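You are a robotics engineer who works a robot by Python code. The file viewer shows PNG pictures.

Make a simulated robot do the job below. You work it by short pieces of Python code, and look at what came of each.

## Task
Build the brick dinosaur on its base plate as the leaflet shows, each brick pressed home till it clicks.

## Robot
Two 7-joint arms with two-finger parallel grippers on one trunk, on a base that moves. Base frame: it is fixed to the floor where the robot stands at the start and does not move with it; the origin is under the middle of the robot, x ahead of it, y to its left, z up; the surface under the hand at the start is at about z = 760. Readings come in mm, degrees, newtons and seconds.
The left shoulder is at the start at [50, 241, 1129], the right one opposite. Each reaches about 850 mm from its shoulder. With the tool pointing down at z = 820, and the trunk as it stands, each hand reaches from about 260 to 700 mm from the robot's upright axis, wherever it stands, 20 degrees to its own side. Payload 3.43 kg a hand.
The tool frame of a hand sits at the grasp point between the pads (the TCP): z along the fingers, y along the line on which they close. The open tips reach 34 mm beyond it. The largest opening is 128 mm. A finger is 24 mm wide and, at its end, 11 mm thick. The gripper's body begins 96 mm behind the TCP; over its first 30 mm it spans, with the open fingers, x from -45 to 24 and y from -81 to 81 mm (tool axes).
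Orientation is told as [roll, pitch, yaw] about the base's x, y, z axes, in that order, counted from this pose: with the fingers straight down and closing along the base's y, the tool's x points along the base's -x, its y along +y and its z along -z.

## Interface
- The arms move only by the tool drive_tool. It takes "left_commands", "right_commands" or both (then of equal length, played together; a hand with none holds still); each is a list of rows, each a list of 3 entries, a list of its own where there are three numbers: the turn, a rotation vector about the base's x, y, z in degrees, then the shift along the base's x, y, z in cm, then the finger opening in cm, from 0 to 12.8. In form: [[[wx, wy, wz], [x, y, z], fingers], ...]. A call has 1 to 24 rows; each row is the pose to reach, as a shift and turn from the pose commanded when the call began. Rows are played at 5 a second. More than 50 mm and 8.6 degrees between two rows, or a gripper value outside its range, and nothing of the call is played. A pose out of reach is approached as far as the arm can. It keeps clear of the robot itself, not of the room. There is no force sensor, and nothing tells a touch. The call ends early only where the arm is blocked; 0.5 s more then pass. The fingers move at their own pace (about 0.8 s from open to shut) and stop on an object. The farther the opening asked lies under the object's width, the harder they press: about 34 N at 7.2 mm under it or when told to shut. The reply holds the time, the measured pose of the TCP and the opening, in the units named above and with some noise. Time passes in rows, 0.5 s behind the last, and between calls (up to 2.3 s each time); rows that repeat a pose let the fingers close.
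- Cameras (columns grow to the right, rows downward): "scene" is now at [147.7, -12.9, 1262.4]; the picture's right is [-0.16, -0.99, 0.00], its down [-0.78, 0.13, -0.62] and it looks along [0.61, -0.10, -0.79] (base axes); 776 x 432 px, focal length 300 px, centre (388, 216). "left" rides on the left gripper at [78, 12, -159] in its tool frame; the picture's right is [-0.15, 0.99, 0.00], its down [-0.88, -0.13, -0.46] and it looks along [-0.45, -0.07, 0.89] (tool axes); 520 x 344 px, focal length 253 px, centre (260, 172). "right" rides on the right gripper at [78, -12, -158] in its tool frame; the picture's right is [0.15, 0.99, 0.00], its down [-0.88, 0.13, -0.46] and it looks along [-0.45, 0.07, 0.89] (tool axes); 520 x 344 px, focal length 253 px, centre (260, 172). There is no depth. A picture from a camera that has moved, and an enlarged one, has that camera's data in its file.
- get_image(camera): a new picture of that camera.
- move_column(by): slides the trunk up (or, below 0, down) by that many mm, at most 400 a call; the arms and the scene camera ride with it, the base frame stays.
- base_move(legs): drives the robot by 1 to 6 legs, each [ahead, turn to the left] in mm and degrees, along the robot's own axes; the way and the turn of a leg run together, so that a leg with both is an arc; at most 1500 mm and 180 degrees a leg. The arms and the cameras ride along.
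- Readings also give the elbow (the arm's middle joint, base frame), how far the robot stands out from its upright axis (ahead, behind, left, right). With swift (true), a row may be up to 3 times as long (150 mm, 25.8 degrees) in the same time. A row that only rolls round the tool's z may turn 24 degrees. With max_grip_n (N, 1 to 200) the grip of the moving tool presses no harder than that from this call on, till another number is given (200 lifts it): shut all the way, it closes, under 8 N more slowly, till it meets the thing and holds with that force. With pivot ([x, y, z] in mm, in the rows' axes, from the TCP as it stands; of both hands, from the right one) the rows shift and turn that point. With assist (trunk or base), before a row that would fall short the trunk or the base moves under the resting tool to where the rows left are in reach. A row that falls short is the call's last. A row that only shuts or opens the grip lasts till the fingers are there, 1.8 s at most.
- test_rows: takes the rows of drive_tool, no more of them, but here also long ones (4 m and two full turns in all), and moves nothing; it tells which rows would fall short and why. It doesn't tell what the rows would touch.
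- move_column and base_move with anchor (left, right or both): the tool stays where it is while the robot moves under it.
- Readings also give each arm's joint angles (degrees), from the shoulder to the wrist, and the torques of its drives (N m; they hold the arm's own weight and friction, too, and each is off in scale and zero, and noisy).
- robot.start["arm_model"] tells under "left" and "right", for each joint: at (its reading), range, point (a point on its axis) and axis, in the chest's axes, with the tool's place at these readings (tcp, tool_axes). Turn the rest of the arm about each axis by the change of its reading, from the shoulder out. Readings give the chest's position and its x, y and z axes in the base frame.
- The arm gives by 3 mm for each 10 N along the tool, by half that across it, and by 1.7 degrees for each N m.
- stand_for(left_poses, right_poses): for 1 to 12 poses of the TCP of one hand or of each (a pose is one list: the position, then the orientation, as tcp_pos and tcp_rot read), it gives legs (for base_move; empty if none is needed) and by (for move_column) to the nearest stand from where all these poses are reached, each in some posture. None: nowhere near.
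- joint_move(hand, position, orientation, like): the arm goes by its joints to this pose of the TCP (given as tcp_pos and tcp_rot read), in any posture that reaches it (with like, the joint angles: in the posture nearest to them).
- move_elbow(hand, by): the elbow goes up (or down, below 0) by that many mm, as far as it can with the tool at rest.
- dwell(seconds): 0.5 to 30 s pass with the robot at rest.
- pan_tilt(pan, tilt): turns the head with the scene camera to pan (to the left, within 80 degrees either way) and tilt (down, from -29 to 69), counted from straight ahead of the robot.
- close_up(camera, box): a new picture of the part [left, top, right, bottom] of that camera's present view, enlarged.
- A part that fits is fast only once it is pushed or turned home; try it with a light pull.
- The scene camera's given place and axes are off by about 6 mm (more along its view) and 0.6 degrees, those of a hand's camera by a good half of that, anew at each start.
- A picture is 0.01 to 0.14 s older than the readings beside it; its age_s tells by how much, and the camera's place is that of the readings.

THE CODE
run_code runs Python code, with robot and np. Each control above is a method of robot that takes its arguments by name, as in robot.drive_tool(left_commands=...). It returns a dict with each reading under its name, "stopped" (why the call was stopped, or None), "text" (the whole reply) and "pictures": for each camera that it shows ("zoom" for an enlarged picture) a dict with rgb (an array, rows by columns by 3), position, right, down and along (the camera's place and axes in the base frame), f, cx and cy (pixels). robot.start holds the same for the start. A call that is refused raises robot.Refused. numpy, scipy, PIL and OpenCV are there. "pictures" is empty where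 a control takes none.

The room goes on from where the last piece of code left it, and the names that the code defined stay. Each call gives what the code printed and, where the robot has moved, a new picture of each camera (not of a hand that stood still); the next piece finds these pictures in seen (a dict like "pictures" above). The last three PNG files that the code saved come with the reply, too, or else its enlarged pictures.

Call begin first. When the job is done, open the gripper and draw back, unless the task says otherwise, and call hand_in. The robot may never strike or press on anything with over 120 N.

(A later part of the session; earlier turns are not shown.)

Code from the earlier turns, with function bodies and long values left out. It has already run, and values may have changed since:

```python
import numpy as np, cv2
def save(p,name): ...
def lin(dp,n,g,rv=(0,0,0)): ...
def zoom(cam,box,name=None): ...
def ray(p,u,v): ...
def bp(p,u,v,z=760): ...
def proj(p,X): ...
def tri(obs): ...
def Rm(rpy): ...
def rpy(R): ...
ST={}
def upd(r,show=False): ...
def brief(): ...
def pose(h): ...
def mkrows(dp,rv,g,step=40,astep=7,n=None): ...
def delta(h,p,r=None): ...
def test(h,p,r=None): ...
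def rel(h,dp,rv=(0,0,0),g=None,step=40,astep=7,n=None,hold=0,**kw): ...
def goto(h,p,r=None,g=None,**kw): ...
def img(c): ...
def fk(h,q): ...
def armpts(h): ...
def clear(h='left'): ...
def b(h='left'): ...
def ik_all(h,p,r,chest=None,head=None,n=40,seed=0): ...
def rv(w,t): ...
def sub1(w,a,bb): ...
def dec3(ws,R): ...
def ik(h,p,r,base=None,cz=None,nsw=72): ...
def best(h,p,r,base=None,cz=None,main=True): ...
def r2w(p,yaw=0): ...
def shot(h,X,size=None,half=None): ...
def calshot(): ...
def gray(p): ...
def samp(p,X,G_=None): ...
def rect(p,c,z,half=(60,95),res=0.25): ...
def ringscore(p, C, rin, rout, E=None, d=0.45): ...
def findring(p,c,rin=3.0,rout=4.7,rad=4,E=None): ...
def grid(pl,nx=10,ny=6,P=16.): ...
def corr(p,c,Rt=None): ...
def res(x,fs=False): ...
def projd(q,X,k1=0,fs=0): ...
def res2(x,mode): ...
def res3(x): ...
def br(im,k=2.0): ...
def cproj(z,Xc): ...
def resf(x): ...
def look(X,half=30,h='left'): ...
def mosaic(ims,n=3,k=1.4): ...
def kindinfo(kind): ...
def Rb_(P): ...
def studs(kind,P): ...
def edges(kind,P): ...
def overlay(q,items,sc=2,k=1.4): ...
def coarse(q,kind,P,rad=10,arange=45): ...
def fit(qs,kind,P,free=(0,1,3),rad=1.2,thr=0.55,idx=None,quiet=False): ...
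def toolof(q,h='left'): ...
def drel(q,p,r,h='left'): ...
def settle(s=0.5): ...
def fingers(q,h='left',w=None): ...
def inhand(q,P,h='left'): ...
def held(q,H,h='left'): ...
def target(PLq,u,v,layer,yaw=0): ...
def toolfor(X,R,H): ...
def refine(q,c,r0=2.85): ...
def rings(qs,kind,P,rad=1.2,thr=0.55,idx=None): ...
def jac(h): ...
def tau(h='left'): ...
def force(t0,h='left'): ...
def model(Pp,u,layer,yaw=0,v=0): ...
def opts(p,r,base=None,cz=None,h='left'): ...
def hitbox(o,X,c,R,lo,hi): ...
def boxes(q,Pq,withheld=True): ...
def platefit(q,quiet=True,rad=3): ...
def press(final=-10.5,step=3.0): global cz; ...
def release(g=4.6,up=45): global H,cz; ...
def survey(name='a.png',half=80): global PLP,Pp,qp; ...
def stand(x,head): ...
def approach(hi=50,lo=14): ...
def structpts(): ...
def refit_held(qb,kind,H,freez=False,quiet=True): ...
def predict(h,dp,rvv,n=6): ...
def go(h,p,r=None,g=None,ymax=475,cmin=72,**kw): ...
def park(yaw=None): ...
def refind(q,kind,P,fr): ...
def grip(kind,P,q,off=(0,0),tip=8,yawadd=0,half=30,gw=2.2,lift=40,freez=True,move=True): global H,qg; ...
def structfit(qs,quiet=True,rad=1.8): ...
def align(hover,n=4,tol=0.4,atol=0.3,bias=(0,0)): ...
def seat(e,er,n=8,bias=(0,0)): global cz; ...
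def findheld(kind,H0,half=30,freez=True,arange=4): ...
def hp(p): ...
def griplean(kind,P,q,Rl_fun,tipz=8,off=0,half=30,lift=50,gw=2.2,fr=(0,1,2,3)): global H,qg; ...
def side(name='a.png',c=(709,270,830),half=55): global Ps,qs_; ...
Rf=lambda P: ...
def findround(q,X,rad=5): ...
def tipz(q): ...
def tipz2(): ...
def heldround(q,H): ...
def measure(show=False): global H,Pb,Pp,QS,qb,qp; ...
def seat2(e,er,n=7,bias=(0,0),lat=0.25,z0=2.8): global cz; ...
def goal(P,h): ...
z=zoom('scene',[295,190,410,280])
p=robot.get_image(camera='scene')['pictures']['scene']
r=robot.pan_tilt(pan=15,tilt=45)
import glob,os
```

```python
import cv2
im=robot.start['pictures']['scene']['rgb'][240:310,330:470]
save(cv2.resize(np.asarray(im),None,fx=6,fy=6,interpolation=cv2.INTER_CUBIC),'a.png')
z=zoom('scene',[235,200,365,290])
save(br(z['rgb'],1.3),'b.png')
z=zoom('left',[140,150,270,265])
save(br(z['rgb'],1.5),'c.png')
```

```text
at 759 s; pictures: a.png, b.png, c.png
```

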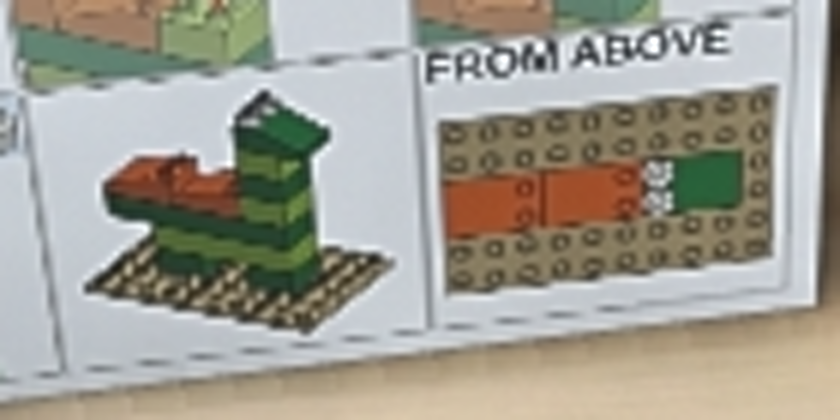

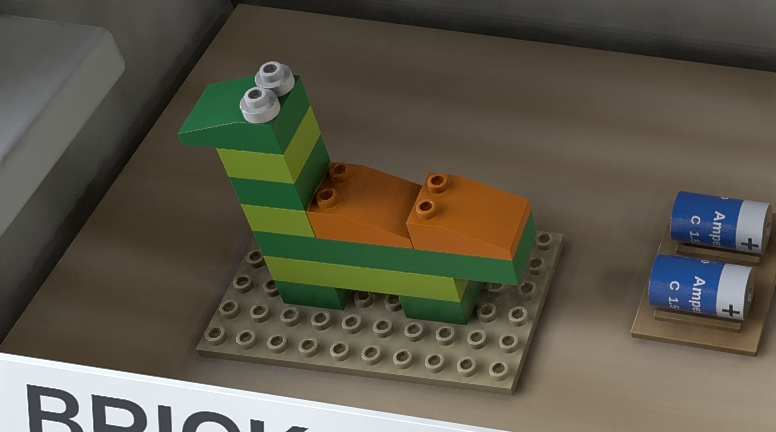

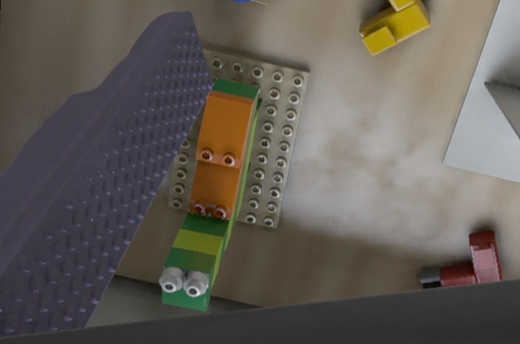

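Request:
hand_in()

```text
Handed in.
```

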